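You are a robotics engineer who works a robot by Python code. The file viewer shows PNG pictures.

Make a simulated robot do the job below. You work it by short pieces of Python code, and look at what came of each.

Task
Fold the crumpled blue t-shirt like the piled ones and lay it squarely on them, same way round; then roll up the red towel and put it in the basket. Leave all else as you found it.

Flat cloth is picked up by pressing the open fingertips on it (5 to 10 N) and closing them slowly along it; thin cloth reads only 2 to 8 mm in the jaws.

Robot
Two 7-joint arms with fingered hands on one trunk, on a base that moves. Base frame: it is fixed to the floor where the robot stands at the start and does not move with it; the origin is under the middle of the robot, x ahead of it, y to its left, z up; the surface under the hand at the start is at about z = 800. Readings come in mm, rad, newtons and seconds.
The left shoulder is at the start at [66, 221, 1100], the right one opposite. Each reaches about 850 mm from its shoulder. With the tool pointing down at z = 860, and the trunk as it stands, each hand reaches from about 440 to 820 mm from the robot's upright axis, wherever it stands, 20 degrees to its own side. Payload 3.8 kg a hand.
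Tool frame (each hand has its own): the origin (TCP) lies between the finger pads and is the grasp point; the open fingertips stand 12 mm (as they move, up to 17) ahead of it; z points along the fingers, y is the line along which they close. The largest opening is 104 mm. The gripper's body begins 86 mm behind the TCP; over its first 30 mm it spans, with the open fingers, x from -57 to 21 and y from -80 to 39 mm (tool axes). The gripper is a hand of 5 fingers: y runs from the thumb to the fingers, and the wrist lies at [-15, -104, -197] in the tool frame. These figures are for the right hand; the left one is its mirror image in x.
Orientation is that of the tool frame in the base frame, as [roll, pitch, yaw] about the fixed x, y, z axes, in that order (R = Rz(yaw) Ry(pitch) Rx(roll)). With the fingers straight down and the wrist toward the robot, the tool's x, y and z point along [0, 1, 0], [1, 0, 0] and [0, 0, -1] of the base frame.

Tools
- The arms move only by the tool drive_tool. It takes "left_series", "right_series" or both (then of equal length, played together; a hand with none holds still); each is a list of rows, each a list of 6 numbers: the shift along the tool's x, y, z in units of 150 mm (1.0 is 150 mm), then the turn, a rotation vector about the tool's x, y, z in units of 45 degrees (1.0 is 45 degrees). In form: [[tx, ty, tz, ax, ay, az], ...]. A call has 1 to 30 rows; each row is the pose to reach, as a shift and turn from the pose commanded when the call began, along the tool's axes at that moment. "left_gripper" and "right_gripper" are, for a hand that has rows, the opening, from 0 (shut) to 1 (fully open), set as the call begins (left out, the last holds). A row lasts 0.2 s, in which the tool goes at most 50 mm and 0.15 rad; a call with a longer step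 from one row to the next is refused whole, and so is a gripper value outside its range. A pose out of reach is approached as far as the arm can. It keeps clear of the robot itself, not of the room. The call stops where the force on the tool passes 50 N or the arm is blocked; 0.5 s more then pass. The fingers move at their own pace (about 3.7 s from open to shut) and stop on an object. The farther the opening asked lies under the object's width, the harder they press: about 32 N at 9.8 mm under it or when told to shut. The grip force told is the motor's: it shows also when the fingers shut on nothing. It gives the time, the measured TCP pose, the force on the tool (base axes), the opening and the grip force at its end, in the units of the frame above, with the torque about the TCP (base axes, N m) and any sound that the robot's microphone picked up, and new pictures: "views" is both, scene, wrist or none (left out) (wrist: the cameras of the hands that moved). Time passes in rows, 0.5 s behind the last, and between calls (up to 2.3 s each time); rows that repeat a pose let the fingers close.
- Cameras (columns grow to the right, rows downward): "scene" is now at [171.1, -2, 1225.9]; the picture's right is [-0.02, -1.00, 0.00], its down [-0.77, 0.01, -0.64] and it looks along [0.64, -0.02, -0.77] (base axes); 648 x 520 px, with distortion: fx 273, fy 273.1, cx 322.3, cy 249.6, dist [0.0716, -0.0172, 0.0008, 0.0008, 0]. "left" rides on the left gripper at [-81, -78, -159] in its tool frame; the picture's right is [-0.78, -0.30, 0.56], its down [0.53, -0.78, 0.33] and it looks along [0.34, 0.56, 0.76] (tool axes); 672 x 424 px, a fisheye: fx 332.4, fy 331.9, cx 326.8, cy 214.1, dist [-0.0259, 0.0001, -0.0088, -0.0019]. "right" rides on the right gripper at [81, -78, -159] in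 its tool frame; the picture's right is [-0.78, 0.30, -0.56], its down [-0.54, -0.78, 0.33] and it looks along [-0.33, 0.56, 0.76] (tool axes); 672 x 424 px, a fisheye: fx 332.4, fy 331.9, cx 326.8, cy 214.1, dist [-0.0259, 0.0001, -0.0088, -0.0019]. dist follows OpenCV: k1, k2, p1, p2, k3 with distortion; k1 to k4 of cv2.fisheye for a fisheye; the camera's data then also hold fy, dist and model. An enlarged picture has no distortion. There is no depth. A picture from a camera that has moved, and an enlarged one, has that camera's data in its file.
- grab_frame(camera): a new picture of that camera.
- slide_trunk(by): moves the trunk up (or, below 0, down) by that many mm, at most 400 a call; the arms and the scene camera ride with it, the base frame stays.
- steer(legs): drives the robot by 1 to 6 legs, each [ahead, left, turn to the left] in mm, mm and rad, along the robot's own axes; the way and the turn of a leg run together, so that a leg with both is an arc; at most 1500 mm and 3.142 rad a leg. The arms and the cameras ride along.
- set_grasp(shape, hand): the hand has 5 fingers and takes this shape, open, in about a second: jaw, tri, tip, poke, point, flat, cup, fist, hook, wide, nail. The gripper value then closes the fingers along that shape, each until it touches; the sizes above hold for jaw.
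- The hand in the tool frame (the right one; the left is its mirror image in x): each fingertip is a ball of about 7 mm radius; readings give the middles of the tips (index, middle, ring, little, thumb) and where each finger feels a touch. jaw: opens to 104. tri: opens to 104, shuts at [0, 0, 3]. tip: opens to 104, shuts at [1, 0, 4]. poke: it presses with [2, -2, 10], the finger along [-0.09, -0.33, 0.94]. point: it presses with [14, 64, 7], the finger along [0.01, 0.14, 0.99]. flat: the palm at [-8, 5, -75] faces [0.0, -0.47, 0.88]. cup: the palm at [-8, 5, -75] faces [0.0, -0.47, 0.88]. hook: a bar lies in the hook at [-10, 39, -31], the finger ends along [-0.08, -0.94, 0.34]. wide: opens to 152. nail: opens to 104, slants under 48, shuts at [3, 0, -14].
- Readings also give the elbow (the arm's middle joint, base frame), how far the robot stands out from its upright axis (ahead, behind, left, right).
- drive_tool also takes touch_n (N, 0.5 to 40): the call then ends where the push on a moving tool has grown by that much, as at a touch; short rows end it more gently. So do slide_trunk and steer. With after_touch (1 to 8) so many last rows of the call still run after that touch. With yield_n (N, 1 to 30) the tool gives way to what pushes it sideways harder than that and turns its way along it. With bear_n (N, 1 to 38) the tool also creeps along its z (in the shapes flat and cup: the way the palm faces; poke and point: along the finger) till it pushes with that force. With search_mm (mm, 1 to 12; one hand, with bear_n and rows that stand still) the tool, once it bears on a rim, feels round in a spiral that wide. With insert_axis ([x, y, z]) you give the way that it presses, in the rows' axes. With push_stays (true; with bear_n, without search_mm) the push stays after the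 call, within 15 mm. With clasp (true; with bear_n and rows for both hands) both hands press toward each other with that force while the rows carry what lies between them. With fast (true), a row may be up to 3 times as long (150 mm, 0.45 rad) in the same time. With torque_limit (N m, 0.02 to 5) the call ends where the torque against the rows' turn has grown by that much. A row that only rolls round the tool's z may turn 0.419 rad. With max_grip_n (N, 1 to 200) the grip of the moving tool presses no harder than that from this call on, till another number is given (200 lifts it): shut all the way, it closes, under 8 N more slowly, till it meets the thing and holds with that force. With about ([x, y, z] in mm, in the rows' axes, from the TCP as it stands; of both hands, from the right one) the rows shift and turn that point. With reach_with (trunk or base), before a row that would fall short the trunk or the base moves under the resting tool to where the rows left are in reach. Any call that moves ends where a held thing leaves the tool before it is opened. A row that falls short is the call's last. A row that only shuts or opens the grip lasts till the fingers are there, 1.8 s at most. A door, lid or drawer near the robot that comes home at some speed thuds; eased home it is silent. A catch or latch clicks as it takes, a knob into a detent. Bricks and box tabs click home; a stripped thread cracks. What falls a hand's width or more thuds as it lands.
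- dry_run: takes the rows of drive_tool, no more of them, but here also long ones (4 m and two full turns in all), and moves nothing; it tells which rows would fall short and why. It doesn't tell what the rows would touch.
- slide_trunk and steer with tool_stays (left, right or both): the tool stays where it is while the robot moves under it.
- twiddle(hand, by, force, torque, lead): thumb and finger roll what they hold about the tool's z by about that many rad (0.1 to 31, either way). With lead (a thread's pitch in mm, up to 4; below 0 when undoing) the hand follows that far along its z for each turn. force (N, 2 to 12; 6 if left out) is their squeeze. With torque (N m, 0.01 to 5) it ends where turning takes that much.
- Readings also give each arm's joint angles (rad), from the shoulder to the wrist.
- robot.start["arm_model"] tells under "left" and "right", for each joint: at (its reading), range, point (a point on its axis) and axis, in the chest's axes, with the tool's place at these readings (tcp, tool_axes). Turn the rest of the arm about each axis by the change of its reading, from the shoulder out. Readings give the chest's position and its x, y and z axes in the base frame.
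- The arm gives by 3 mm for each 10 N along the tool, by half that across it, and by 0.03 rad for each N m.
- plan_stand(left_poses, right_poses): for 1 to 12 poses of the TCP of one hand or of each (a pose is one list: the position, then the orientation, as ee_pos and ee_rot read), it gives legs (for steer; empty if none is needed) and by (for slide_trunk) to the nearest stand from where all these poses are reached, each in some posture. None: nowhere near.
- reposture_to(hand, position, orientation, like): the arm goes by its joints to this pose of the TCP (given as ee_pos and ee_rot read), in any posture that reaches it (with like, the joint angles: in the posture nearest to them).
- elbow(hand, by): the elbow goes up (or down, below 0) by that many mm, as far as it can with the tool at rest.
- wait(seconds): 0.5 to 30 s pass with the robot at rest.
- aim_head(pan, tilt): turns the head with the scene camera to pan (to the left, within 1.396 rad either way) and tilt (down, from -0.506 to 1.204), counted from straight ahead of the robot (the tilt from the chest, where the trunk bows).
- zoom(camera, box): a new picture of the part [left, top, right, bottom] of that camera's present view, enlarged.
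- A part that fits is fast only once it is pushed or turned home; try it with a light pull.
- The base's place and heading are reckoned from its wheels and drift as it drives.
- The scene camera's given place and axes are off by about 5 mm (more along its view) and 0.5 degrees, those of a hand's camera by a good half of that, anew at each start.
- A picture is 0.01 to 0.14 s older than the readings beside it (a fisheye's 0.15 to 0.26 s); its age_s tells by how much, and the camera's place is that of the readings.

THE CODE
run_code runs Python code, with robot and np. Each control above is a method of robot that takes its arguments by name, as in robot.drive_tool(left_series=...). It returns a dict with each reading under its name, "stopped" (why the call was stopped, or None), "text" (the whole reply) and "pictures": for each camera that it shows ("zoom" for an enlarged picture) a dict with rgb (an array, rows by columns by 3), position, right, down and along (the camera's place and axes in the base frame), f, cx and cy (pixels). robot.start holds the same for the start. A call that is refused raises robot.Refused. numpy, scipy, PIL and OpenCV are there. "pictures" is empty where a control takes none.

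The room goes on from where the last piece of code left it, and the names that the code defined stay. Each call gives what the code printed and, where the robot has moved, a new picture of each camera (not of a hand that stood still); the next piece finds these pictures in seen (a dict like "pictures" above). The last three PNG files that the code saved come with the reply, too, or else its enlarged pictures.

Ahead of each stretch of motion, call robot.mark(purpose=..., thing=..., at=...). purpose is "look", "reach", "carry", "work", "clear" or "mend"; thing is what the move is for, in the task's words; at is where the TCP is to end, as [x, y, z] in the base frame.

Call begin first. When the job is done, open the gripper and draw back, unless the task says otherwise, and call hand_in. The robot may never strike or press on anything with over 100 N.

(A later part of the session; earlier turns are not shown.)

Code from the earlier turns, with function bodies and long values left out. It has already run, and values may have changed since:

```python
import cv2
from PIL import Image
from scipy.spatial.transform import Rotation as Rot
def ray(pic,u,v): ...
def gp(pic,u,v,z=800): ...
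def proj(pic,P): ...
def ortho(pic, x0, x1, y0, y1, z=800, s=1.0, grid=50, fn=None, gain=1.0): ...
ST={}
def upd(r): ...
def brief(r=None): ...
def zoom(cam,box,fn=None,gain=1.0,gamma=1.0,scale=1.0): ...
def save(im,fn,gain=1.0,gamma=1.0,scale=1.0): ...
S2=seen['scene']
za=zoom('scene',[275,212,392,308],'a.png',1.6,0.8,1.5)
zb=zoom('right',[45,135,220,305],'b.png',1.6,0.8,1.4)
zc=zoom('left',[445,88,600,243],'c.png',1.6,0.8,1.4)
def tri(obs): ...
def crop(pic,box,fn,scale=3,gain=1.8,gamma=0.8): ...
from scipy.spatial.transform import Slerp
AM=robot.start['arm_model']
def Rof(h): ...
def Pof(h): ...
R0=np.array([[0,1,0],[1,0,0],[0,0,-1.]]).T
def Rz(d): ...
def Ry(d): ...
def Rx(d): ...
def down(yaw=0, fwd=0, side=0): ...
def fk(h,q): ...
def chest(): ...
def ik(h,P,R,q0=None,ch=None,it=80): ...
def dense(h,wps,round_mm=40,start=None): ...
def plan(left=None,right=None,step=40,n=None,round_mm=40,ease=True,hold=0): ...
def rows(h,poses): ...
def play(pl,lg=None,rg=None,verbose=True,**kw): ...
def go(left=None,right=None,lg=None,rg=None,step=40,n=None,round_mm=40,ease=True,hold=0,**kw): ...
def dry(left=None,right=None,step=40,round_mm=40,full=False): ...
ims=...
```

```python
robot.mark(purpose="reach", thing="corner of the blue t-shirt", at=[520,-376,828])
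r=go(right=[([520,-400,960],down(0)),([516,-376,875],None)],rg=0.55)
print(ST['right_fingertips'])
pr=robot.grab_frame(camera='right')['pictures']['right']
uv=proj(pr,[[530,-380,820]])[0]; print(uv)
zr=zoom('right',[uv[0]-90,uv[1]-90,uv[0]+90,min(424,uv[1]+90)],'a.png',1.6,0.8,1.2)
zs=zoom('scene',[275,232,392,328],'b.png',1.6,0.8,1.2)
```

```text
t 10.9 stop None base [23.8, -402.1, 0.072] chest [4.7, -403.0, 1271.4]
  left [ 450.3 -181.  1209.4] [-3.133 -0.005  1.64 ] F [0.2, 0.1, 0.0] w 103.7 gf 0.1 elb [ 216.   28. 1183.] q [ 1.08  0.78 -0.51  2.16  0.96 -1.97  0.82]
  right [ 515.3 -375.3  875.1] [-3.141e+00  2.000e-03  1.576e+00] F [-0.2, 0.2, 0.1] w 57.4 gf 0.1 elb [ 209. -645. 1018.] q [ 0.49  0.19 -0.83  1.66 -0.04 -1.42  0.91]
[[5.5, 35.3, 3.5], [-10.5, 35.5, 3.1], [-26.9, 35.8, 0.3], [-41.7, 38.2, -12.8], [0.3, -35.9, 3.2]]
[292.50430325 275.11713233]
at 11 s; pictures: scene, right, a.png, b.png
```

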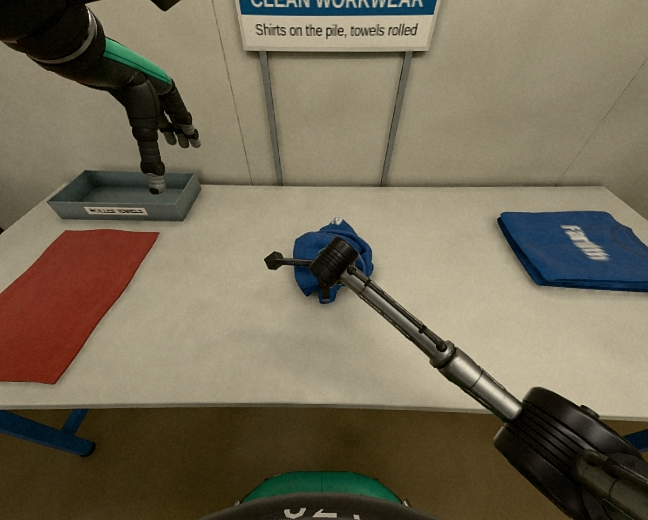

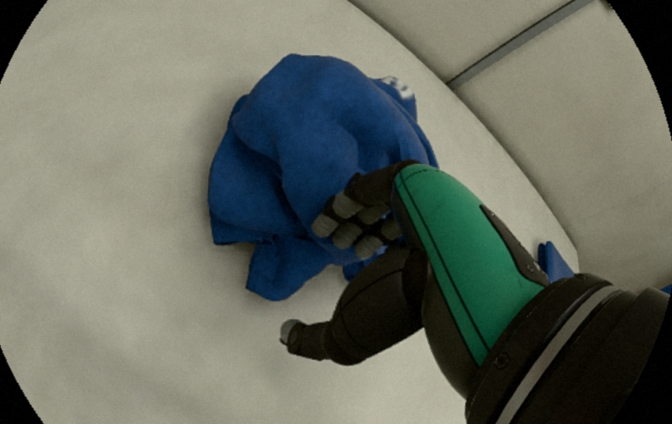

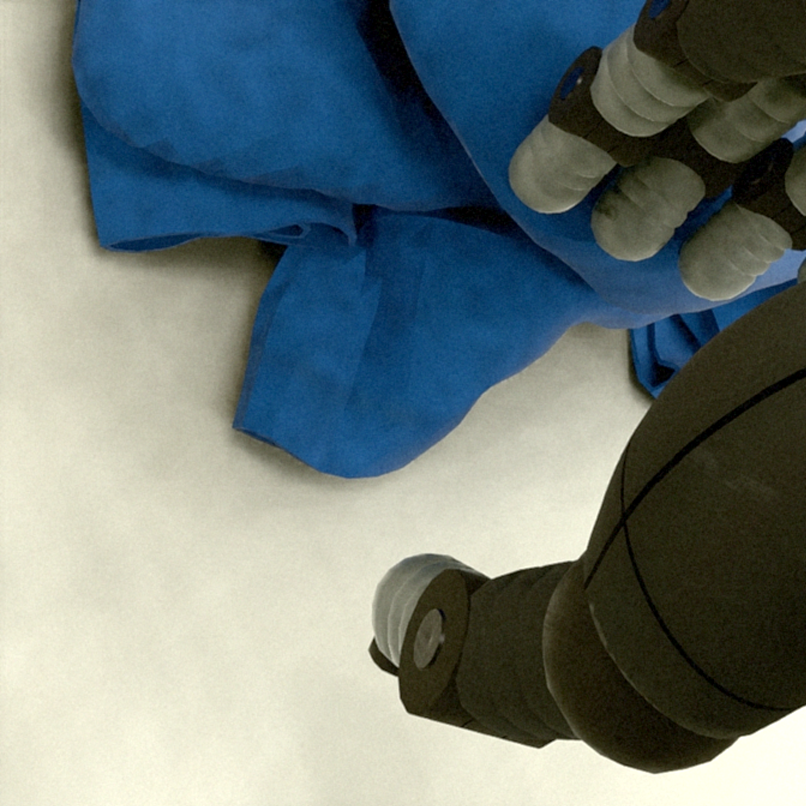

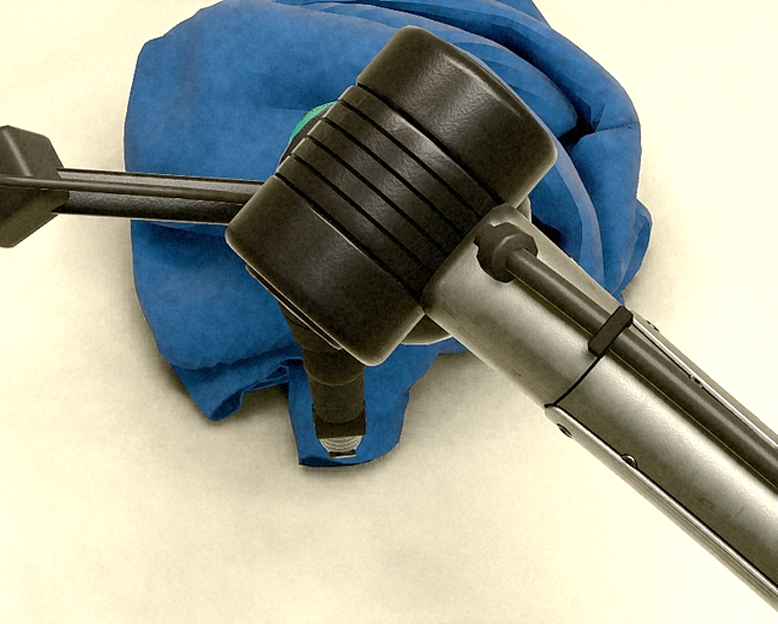

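```python
print('A',tri([(zb,229/1.4,720/1.4),(zr,233/1.2,429/1.2)]), tri([(za,373/1.5,742/1.5),(zr,233/1.2,429/1.2)]))
print('B',tri([(zb,162/1.4,617/1.4),(zr,101/1.2,249/1.2)]))
for z in (800,810,820): print(z,gp(zr,233/1.2,429/1.2,z).round(),gp(zr,101/1.2,249/1.2,z).round())
zp=zoom('scene',[490,185,648,312],'a.png',1.6,0.8,1.6)
ortho(zp,540,1000,-1380,-880,z=850,s=1.8,fn='b.png',gain=1.9)
ortho(zr,460,660,-500,-280,z=815,s=3,grid=20,gain=1.8,fn='c.png')
```

```text
A (array([ 510.3, -357.3,  797.6]), array([0.8, 0.8])) (array([ 506.4, -356. ,  825.2]), array([7.2, 7.2]))
B (array([ 527.7, -320.2,  797.8]), array([0.9, 0.9]))
800 [ 509. -357.  800.] [ 526. -320.  800.]
810 [ 506. -354.  810.] [ 522. -319.  810.]
820 [ 503. -352.  820.] [ 519. -318.  820.]
at 11 s; pictures: a.png, b.png, c.png
```

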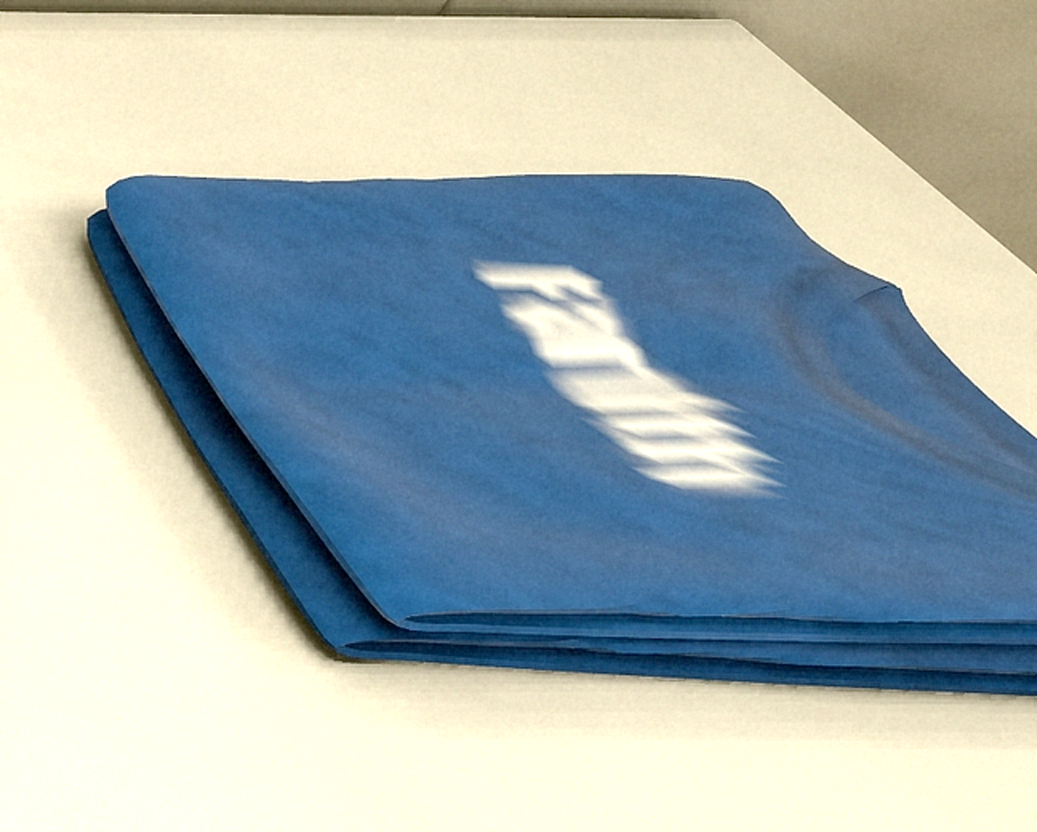

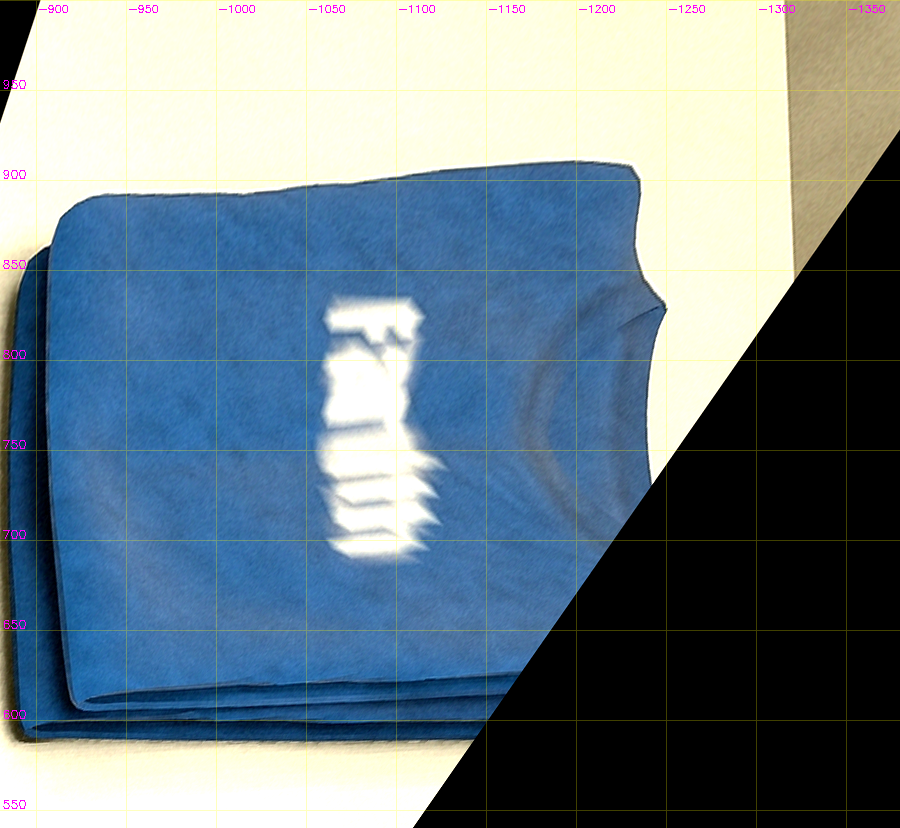

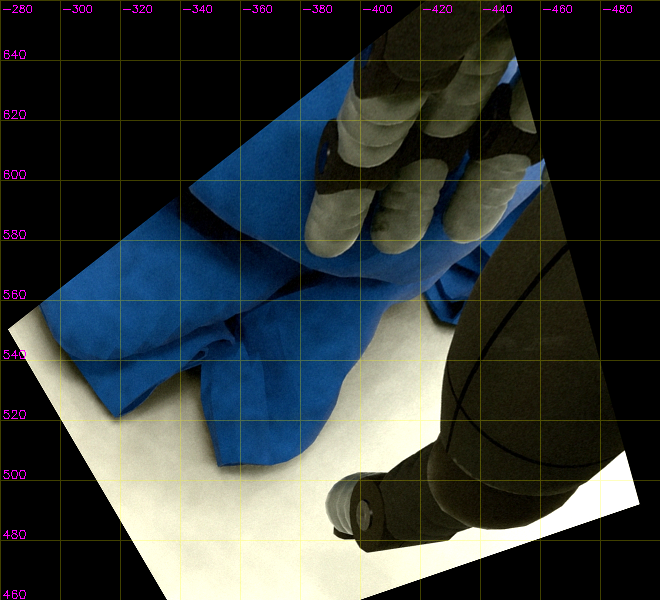

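```python
r=go(right=[([518,-371,845],down(0)),([518,-371,798],None)],step=8,round_mm=5,ease=False,touch_n=5)
print(r['text'])
```

```text
t 14.3 stop stopped in row 9 (right hand): the force on the tool changed by as much as was asked; the commanded pose now lies on the row's line, as far along as the tool got base [23.8, -402.1, 0.072] chest [4.2, -403.0, 1271.4]
  left [ 449.9 -181.  1209.5] [-3.133 -0.005  1.64 ] F [0.3, 0.2, 0.0] w 103.7 gf 0.2 elb [ 216.   28. 1183.] q [ 1.08  0.78 -0.51  2.16  0.96 -1.97  0.82]
  right [ 519.1 -370.8  819.6] [3.133 0.    1.569] F [-0.4, -0.1, 2.8] w 56.6 gf 0.0 elb [ 199. -636. 1012.] q [ 0.46  0.16 -0.86  1.5  -0.1  -1.26  0.96]
time: 14.3
left_ee_pos: [449.9, -181.0, 1209.5]
left_ee_rot: [-3.133, -0.005, 1.64]
left_contact_force: [0.3, 0.2, 0.0]
left_moment: [-0.02, 0.04, -0.01]
left_grip_width: 103.7
left_gripper_force: 0.2
left_shape: jaw
left_fingertips: [[-6.2, 57.3, 3.3], [10.6, 58.8, 4.0], [28.0, 60.1, -0.8], [43.0, 56.7, -18.8], [0.0, -58.9, 2.6]]
left_joint angles: [1.08, 0.777, -0.51, 2.159, 0.958, -1.974, 0.824]
left_elbow: [215.9, 28.0, 1183.1]
right_ee_pos: [519.1, -370.8, 819.6]
right_ee_rot: [3.133, 0.0, 1.569]
right_contact_force: [-0.4, -0.1, 2.8]
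right_moment: [-0.04, -0.12, -0.01]
right_grip_width: 56.6
right_gripper_force: 0.0
right_shape: jaw
right_fingertips: [[5.5, 35.3, 3.5], [-10.3, 35.3, 3.9], [-26.9, 35.8, 0.3], [-41.7, 38.2, -12.8], [-0.3, -36.6, 3.0]]
right_joint angles: [0.461, 0.162, -0.86, 1.501, -0.103, -1.265, 0.962]
right_elbow: [198.9, -636.0, 1012.0]
right joints allow a turn about the tool's z of: [1.047, -2.269]
trunk travel left (down, up): [-342.0, 114.0]
robot x, y, heading: [23.8, -402.1, 0.072]
stands out: [560.0, 320.0, 490.0, 330.0]
chest position: [4.2, -403.0, 1271.4]
chest axes: [[0.9969, 0.0706, -0.0358], [-0.0707, 0.9975, -0.0001], [0.0357, 0.0026, 0.9994]]
head pan, tilt: [-0.002, 0.75]
stopped in row 9 (right hand): the force on the tool changed by as much as was asked; the commanded pose now lies on the row's line, as far along as the tool got
at 14 s; pictures: scene, right
```

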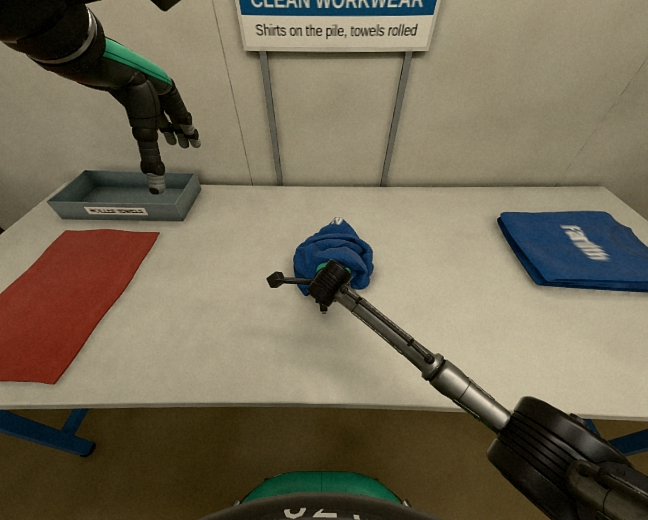

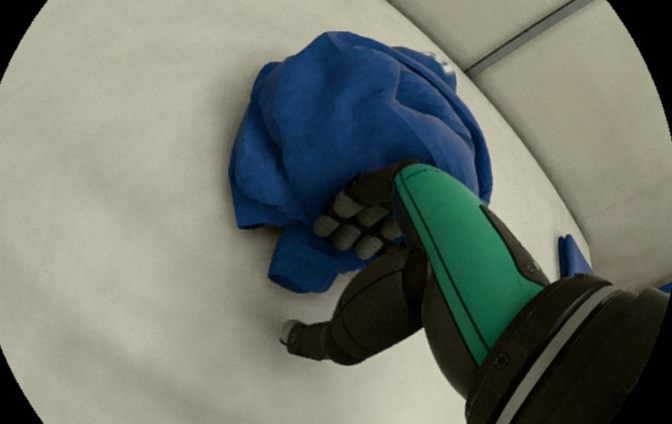

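```python
zr2=zoom('right',[220,160,420,360],'a.png',1.8,0.8,1.4)
zl2=zoom('left',[445,88,610,253],'b.png',1.6,0.8,1.4)
```

```text
at 14 s; pictures: a.png, b.png
```

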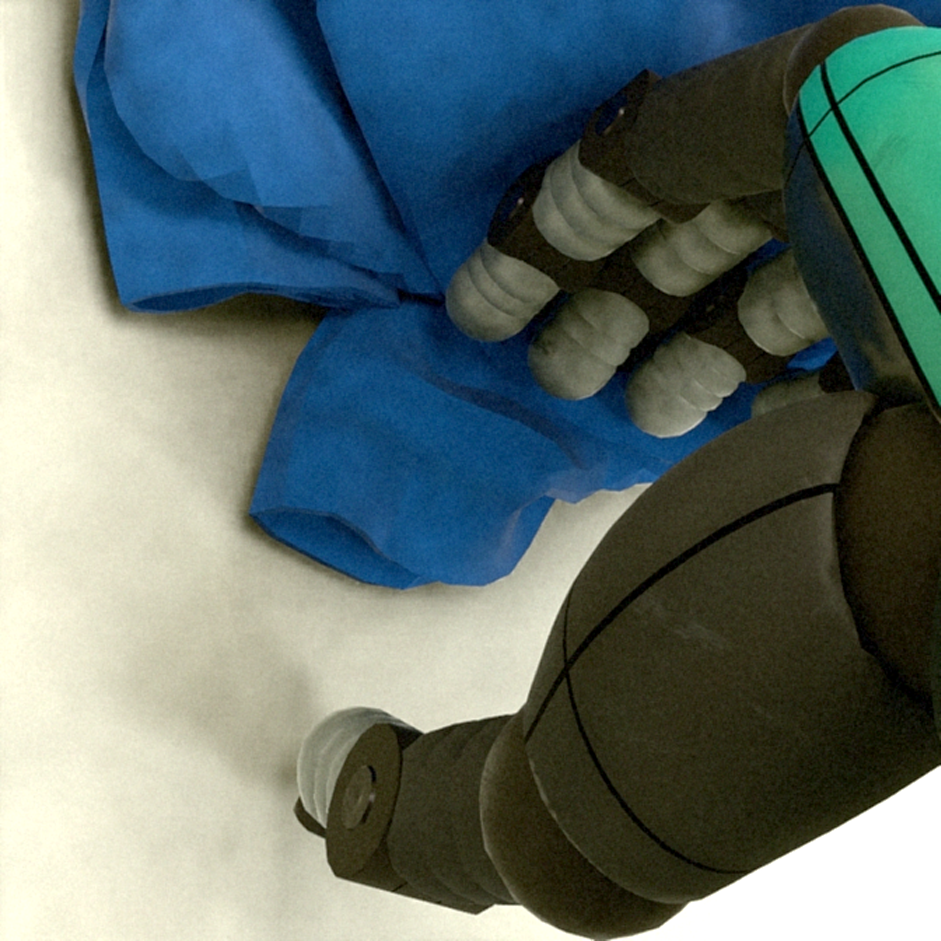

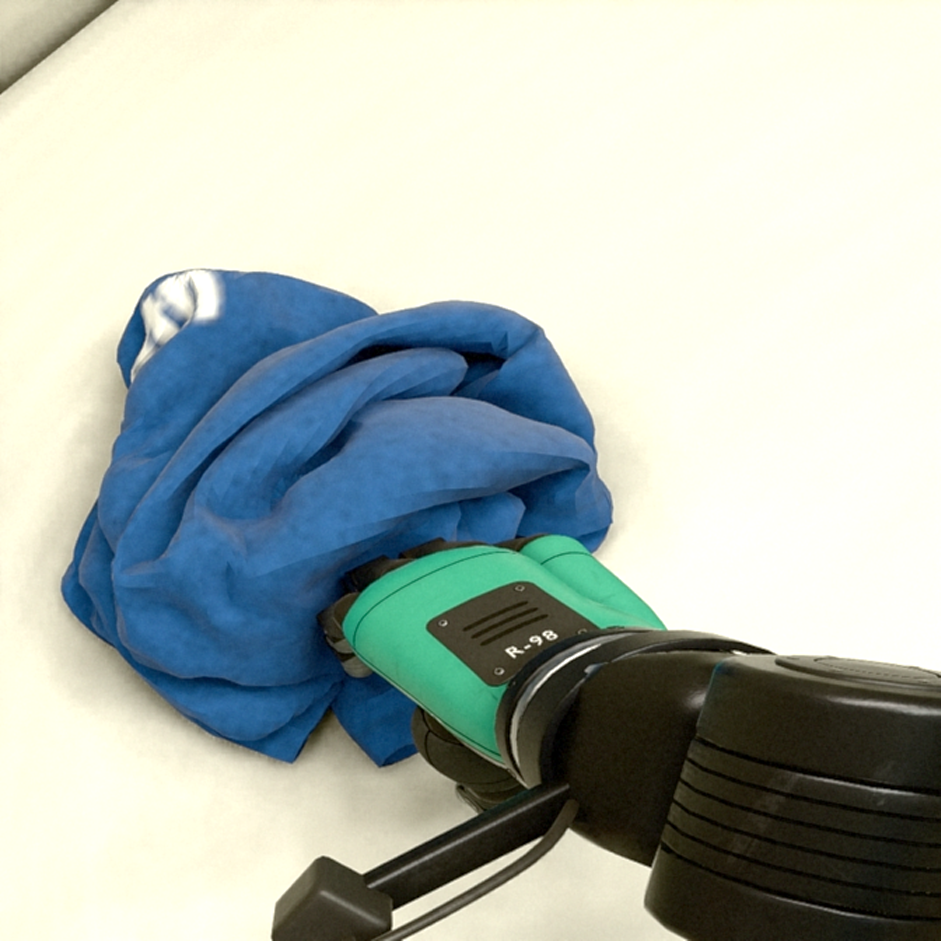

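```python
Z=[0.,0,0,0,0,0]
r=robot.drive_tool(right_series=[Z]*3,bear_n=6); brief(r)
r=robot.drive_tool(right_series=[Z]*12,right_gripper=0,bear_n=6); brief(r); print(ST['right_fingertips'])
zr2=zoom('right',[220,160,420,360],'a.png',1.8,0.8,1.2)
```

```text
t 15.4 stop None base [23.8, -402.1, 0.071] chest [3.9, -403.2, 1271.3]
  left [ 449.3 -180.8 1209.7] [-3.134 -0.005  1.64 ] F [0.3, 0.1, 0.1] w 103.7 gf 0.1 elb [ 216.   28. 1183.] q [ 1.08  0.78 -0.51  2.16  0.96 -1.97  0.82]
  right [ 519.1 -370.7  818.3] [3.131 0.    1.567] F [-0.3, -0.4, 4.9] w 56.6 gf 0.1 elb [ 199. -636. 1012.] q [ 0.46  0.16 -0.86  1.5  -0.11 -1.26  0.96]
t 20.6 stop None base [23.8, -402.1, 0.072] chest [4.3, -403.1, 1271.3]
  left [ 449.6 -180.6 1209.6] [-3.133 -0.005  1.64 ] F [-0.1, 0.2, 0.2] w 103.7 gf 0.1 elb [ 216.   28. 1183.] q [ 1.08  0.78 -0.51  2.16  0.96 -1.97  0.82]
  right [ 519.8 -370.6  813.5] [3.133 0.    1.569] F [1.5, 0.4, 5.2] w 0.0 gf 32.0 elb [ 199. -635. 1012.] q [ 0.46  0.16 -0.86  1.48 -0.11 -1.25  0.96]
[[5.6, 3.6, 4.4], [-11.1, -0.1, 3.0], [-27.3, 0.0, 1.1], [-42.0, 2.7, -12.5], [-1.5, 1.2, 1.3]]
at 21 s; pictures: scene, right, a.png
```

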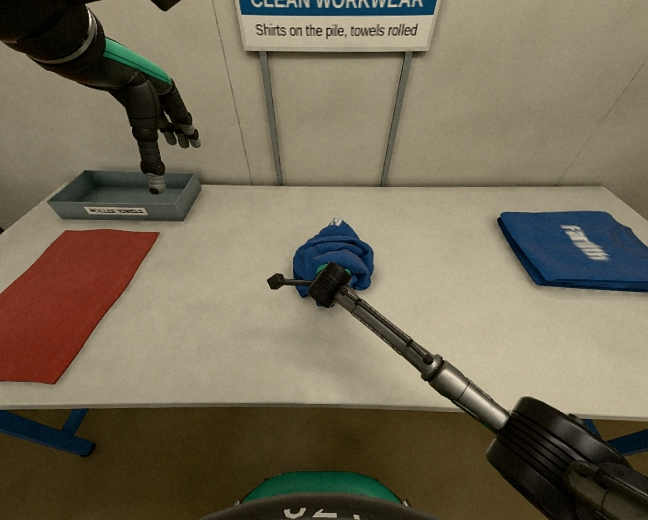

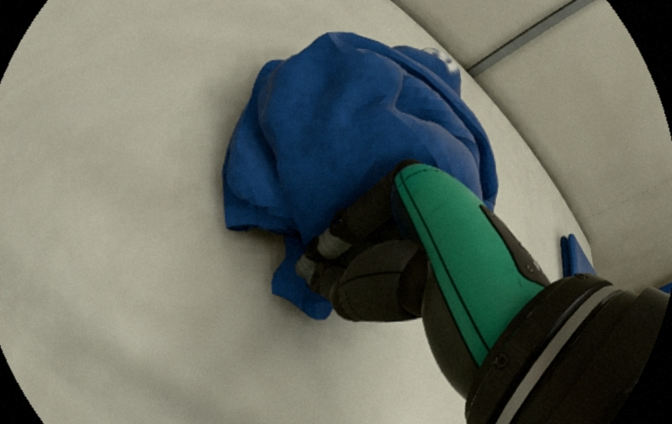

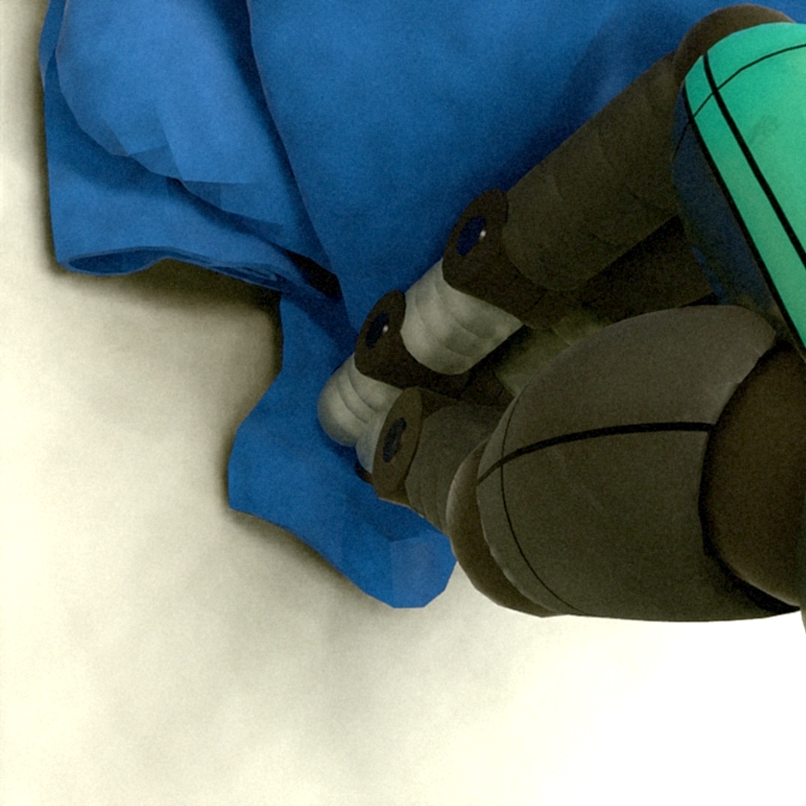

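```python
robot.mark(purpose="mend", thing="corner of the blue t-shirt", at=[505,-371,845])
r=go(right=[([517,-371,830],down(0)),([505,-371,850],None)],step=12,round_mm=5,ease=False)
zr2=zoom('right',[200,160,420,380],'a.png',1.8,0.8,1.2)
zl2=zoom('left',[445,100,610,265],'b.png',1.6,0.8,1.4)
```

```text
t 21.9 stop None base [23.8, -402.1, 0.072] chest [4.6, -403.1, 1271.3]
  left [ 449.8 -180.7 1209.6] [-3.133 -0.005  1.64 ] F [0.1, 0.0, 0.3] w 103.7 gf 0.0 elb [ 216.   28. 1183.] q [ 1.08  0.78 -0.51  2.16  0.96 -1.97  0.82]
  right [ 503.6 -372.1  845.8] [-3.136 -0.005  1.569] F [0.5, 0.1, -0.5] w 0.0 gf 23.6 elb [ 194. -643. 1010.] q [ 0.44  0.18 -0.84  1.62 -0.08 -1.36  0.94]
at 24 s; pictures: scene, right, a.png, b.png
```

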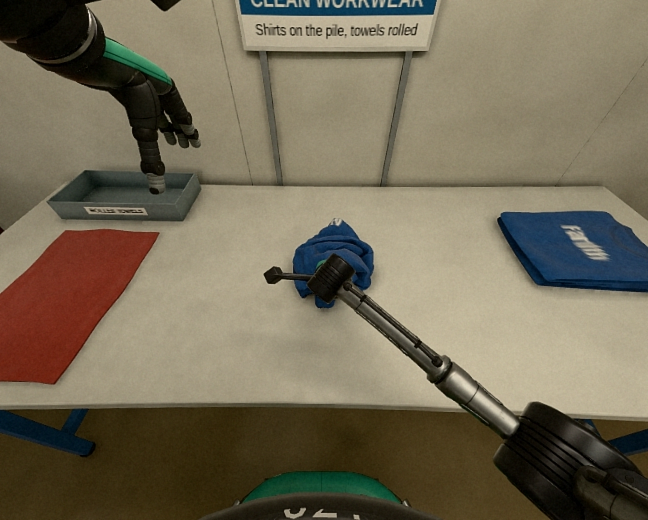

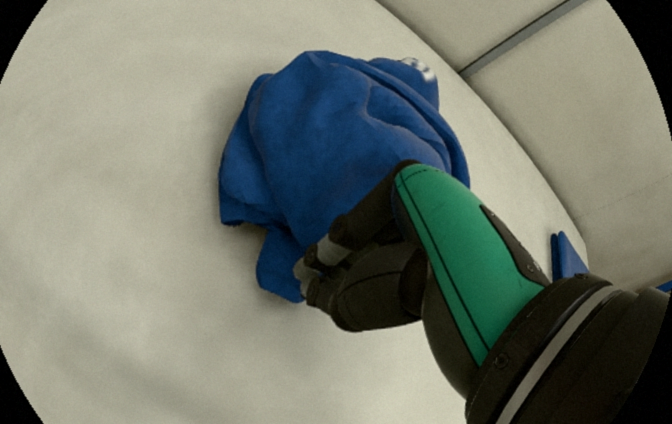

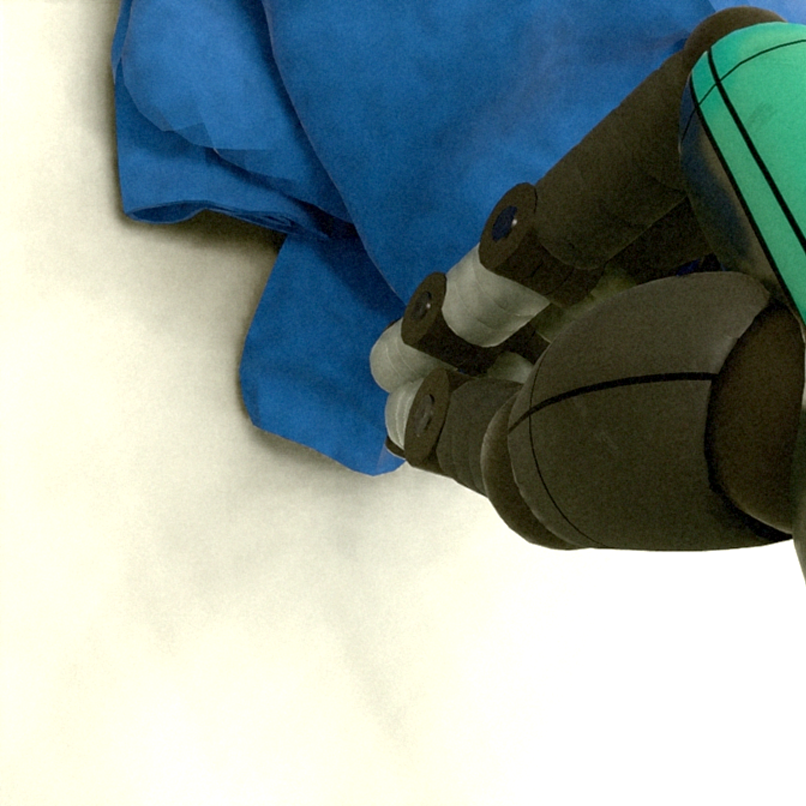

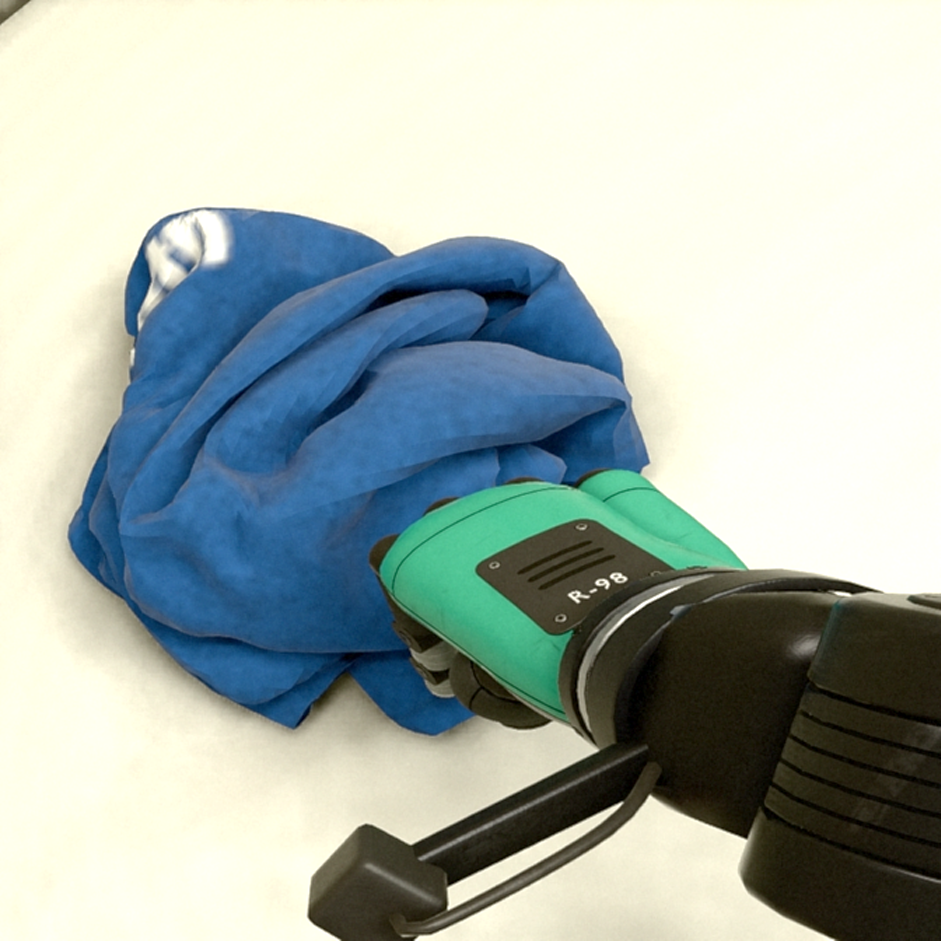

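```python
r=go(right=[([497,-374,850],down(0))],rg=0.55,n=8,ease=False)
zr2=zoom('right',[200,160,420,380],'a.png',1.8,0.8,1.2)
ortho(zr2,440,640,-480,-280,z=806,s=4,grid=20,gain=2.0,fn='b.png')
print(ST['right_fingertips'])
```

```text
t 26.9 stop None base [23.8, -402.1, 0.072] chest [4.6, -403.2, 1271.3]
  left [ 449.9 -181.  1209.6] [-3.133 -0.005  1.64 ] F [0.2, 0.3, 0.3] w 103.7 gf 0.1 elb [ 216.   28. 1183.] q [ 1.08  0.78 -0.51  2.16  0.96 -1.97  0.82]
  right [ 497.9 -373.4  850.4] [-3.136  0.004  1.569] F [0.4, 0.1, 0.1] w 58.1 gf 0.1 elb [ 192. -644. 1009.] q [ 0.43  0.19 -0.85  1.65 -0.09 -1.39  0.94]
[[5.9, 36.2, 4.2], [-11.4, 34.9, 3.6], [-28.3, 36.1, 0.1], [-41.3, 37.6, -12.2], [0.2, -36.7, 2.9]]
at 27 s; pictures: scene, right, a.png, b.png
```

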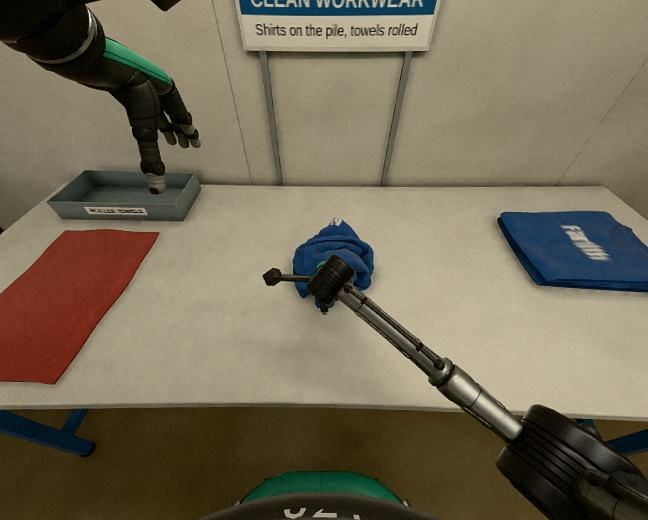

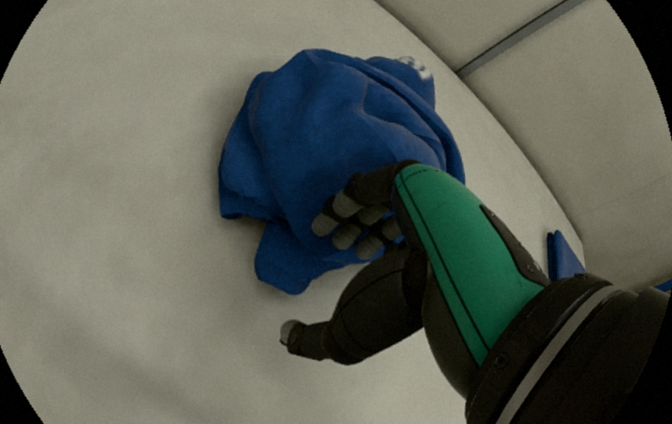

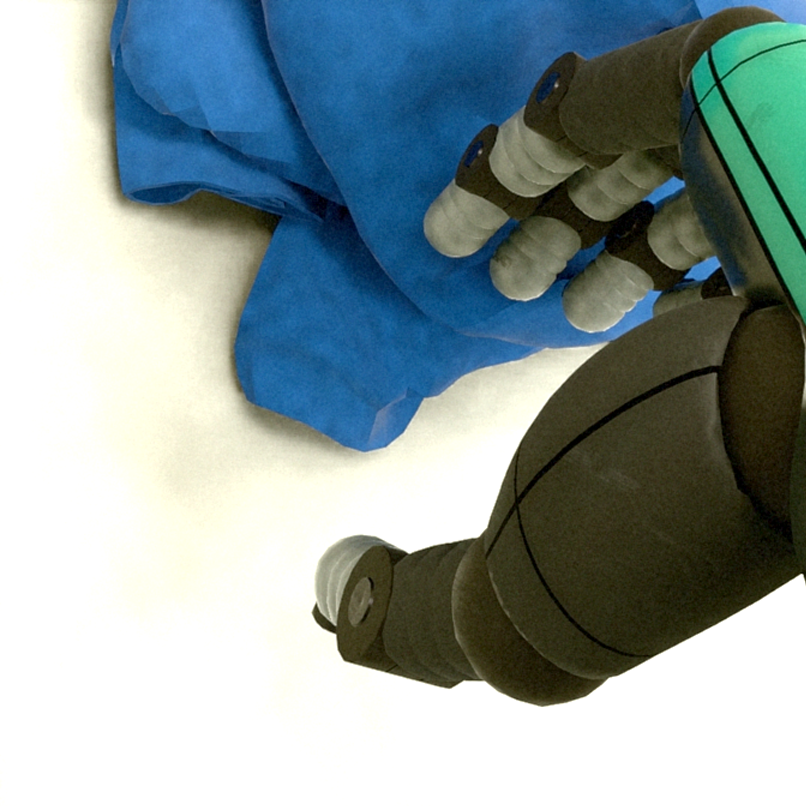

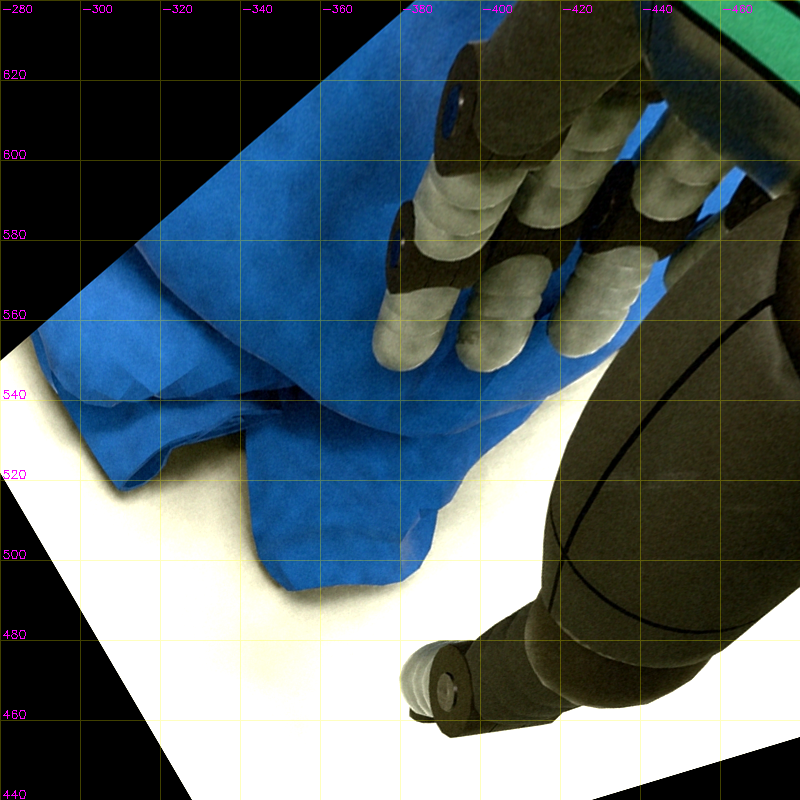

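```python
r=robot.set_grasp(shape='tri',hand='right'); upd(r); print(r['right_fingertips'], r['right_grip_width'])
r=go(right=[([492,-368,845],down(55)),([502,-365,832],down(88))],rg=0.56)
print(ST['right_fingertips'])
pr=robot.grab_frame(camera='right')['pictures']['right']
zr2=zoom('right',[200,160,420,380],'a.png',1.8,0.8,1.2)
ortho(zr2,440,640,-480,-280,z=806,s=4,grid=20,gain=2.0,fn='b.png')
```

```text
[[8.4, 56.0, 3.8], [-9.6, 59.0, 4.5], [-25.5, -7.9, -51.0], [-37.3, -9.6, -56.6], [0.0, -59.9, 0.7]] 97.3
t 31.6 stop None base [23.8, -402.1, 0.072] chest [4.5, -403.3, 1271.9]
  left [ 450.  -181.  1209.6] [-3.133 -0.005  1.64 ] F [0.1, 0.1, 0.3] w 103.7 gf 0.0 elb [ 216.   28. 1183.] q [ 1.08  0.78 -0.51  2.16  0.96 -1.97  0.82]
  right [ 501.9 -364.6  832.6] [-3.14   0.004  3.105] F [0.4, -0.2, -0.5] w 58.5 gf 0.0 elb [ 265. -684. 1071.] q [ 0.76  0.35 -0.99  1.27  1.26 -1.06 -0.9 ]
[[9.0, 36.7, 4.0], [-8.9, 36.1, 3.5], [-24.9, -6.7, -54.4], [-36.6, -9.5, -62.5], [0.6, -36.9, 3.5]]
at 32 s; pictures: scene, right, a.png, b.png
```

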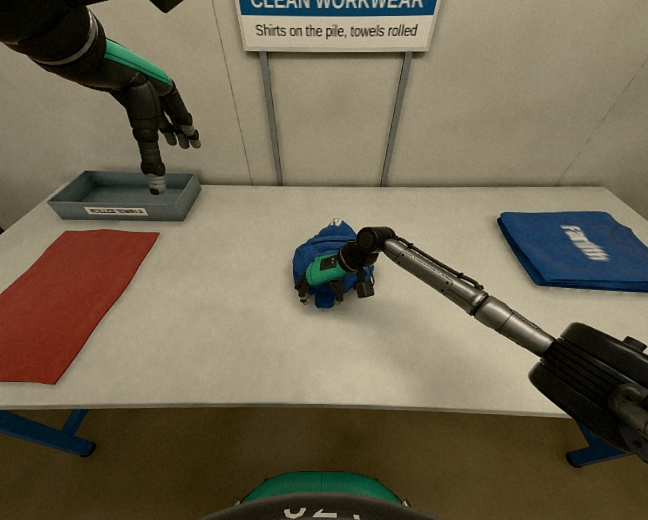

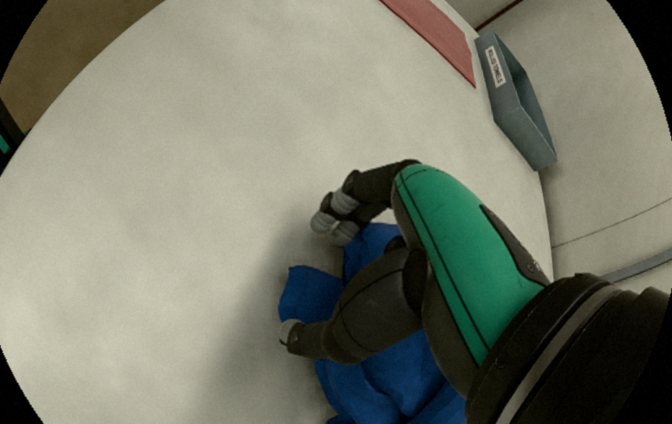

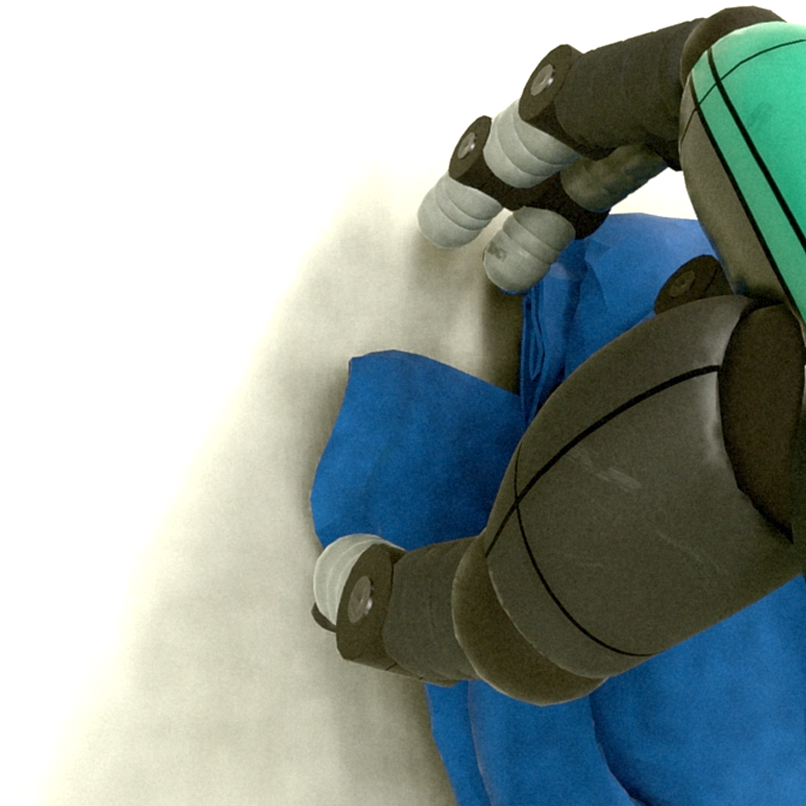

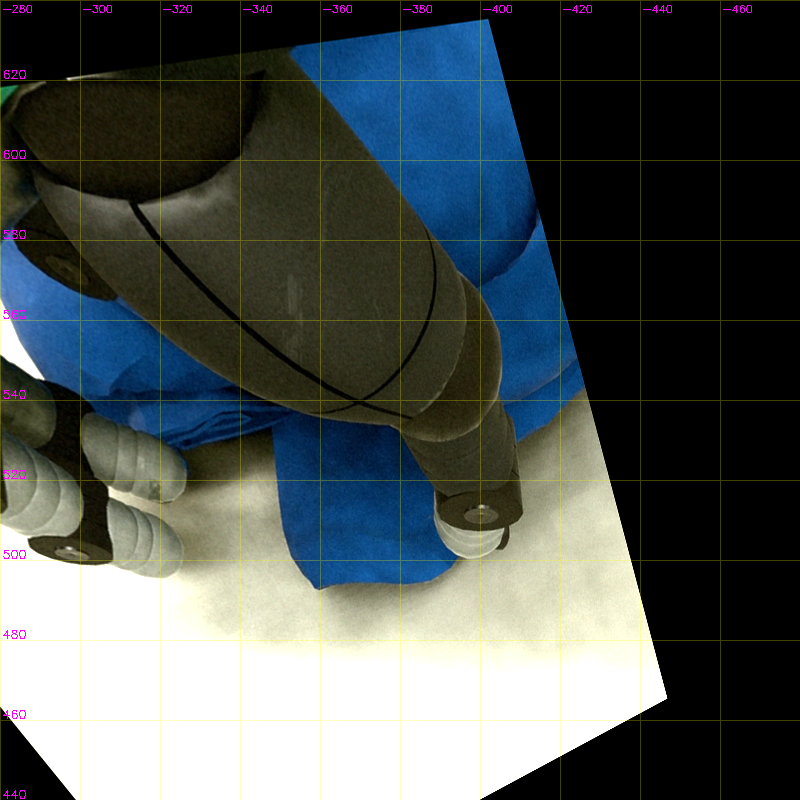

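```python
r=go(right=[([508,-371,822],down(88)),([508,-371,798],None)],step=7,round_mm=3,ease=False,touch_n=4)
r=robot.drive_tool(right_series=[Z]*6,right_gripper=0,bear_n=5); brief(r); print(ST['right_fingertips'])
zr2=zoom('right',[220,160,420,360],'a.png',1.8,0.8,1.2)
```

```text
t 33.5 stop stopped in row 6 (right hand): the force on the tool changed by as much as was asked; the commanded pose now lies on the row's line, as far along as the tool got base [23.8, -402.1, 0.072] chest [4.8, -403.3, 1271.9]
  left [ 450.3 -181.1 1209.4] [-3.133 -0.005  1.64 ] F [0.0, 0.0, 0.5] w 103.7 gf 0.0 elb [ 216.   28. 1183.] q [ 1.08  0.78 -0.51  2.16  0.96 -1.97  0.82]
  right [ 507.9 -371.4  810.5] [3.136e+00 2.000e-03 3.112e+00] F [-0.2, 0.1, 1.1] w 58.5 gf 0.0 elb [ 264. -677. 1067.] q [ 0.75  0.33 -0.98  1.18  1.29 -1.04 -0.99]
   | right_touch: [-, -, -, -, [3.4, -42.3, 12.3]]
t 37.6 stop None base [23.8, -402.1, 0.072] chest [4.0, -403.3, 1271.9]
  left [ 449.6 -181.  1209.7] [-3.133 -0.005  1.64 ] F [0.1, 0.3, 0.2] w 103.7 gf 0.1 elb [ 216.   28. 1183.] q [ 1.08  0.78 -0.51  2.16  0.96 -1.97  0.82]
  right [ 508.2 -371.   811.4] [3.134 0.004 3.11 ] F [-0.2, -0.6, 4.0] w 0.0 gf 31.6 elb [ 264. -677. 1067.] q [ 0.75  0.32 -0.98  1.18  1.29 -1.04 -1.  ]
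[[8.1, -2.4, 2.7], [-9.1, 2.7, 4.7], [-25.1, -5.1, -64.9], [-36.2, -6.1, -69.8], [-3.5, -11.8, 3.1]]
at 38 s; pictures: scene, right, a.png
```

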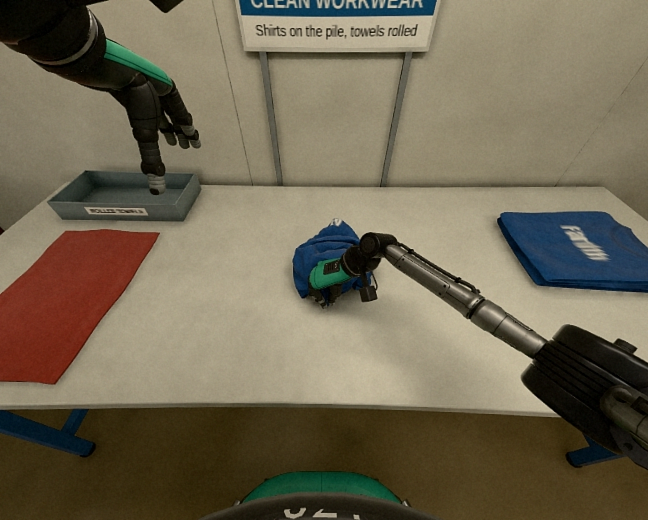

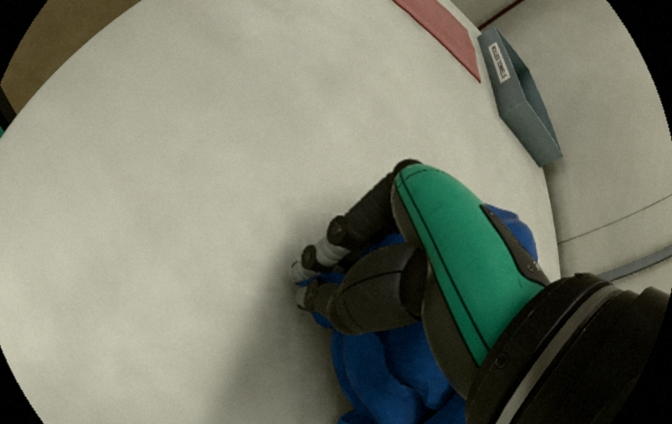

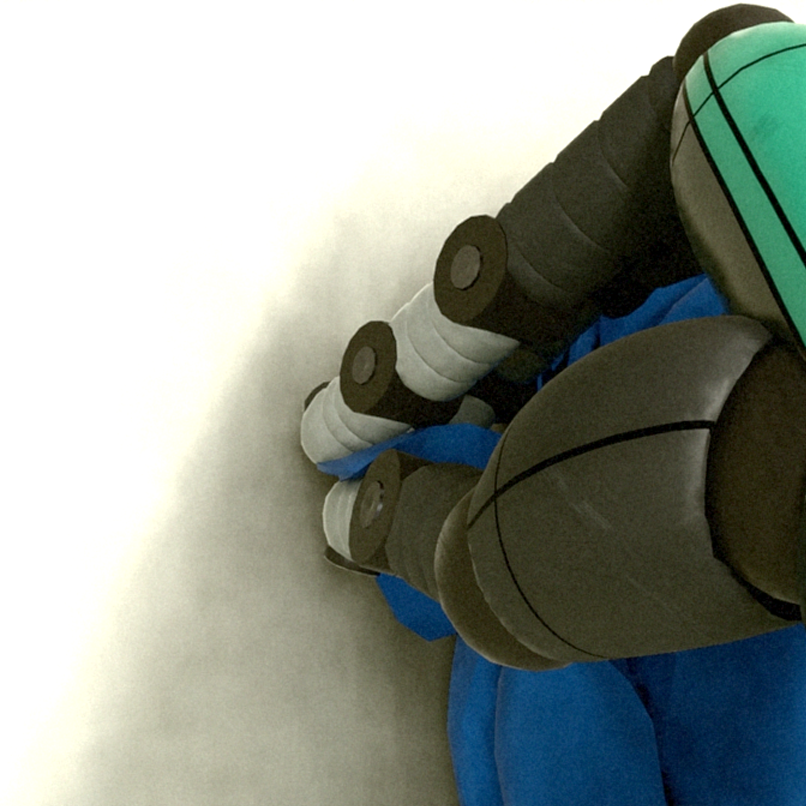

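```python
robot.mark(purpose="work", thing="blue t-shirt: draw a corner out of the heap", at=[490,-520,940])
r=go(right=[([495,-385,850],down(85)),([490,-520,940],down(70))],step=22,round_mm=30)
print(ST['right_fingertips'])
zr2=zoom('right',[200,140,440,380],'a.png',1.8,0.8,1.2)
zs=zoom('scene',[260,190,450,342],'b.png',1.6,0.8,1.5)
zl2=zoom('left',[425,70,645,290],'c.png',1.6,0.8,1.4)
```

```text
t 40.7 stop None base [23.8, -402.1, 0.072] chest [4.4, -403.2, 1271.9]
  left [ 449.9 -181.  1209.6] [-3.133 -0.005  1.64 ] F [0.1, 0.1, 0.0] w 103.7 gf 0.0 elb [ 216.   28. 1183.] q [ 1.08  0.78 -0.51  2.16  0.96 -1.97  0.82]
  right [ 489.8 -519.5  938.4] [-3.137 -0.007  2.792] F [0.0, 0.4, -0.2] w 0.0 gf 31.8 elb [ 207. -820. 1113.] q [ 0.63  0.86 -0.74  1.8   1.34 -1.13 -0.55]
[[8.1, -2.4, 2.7], [-9.1, 2.7, 4.7], [-24.7, -4.2, -66.3], [-36.4, -6.0, -71.7], [-3.5, -11.8, 3.1]]
at 41 s; pictures: scene, right, a.png, b.png, c.png
```

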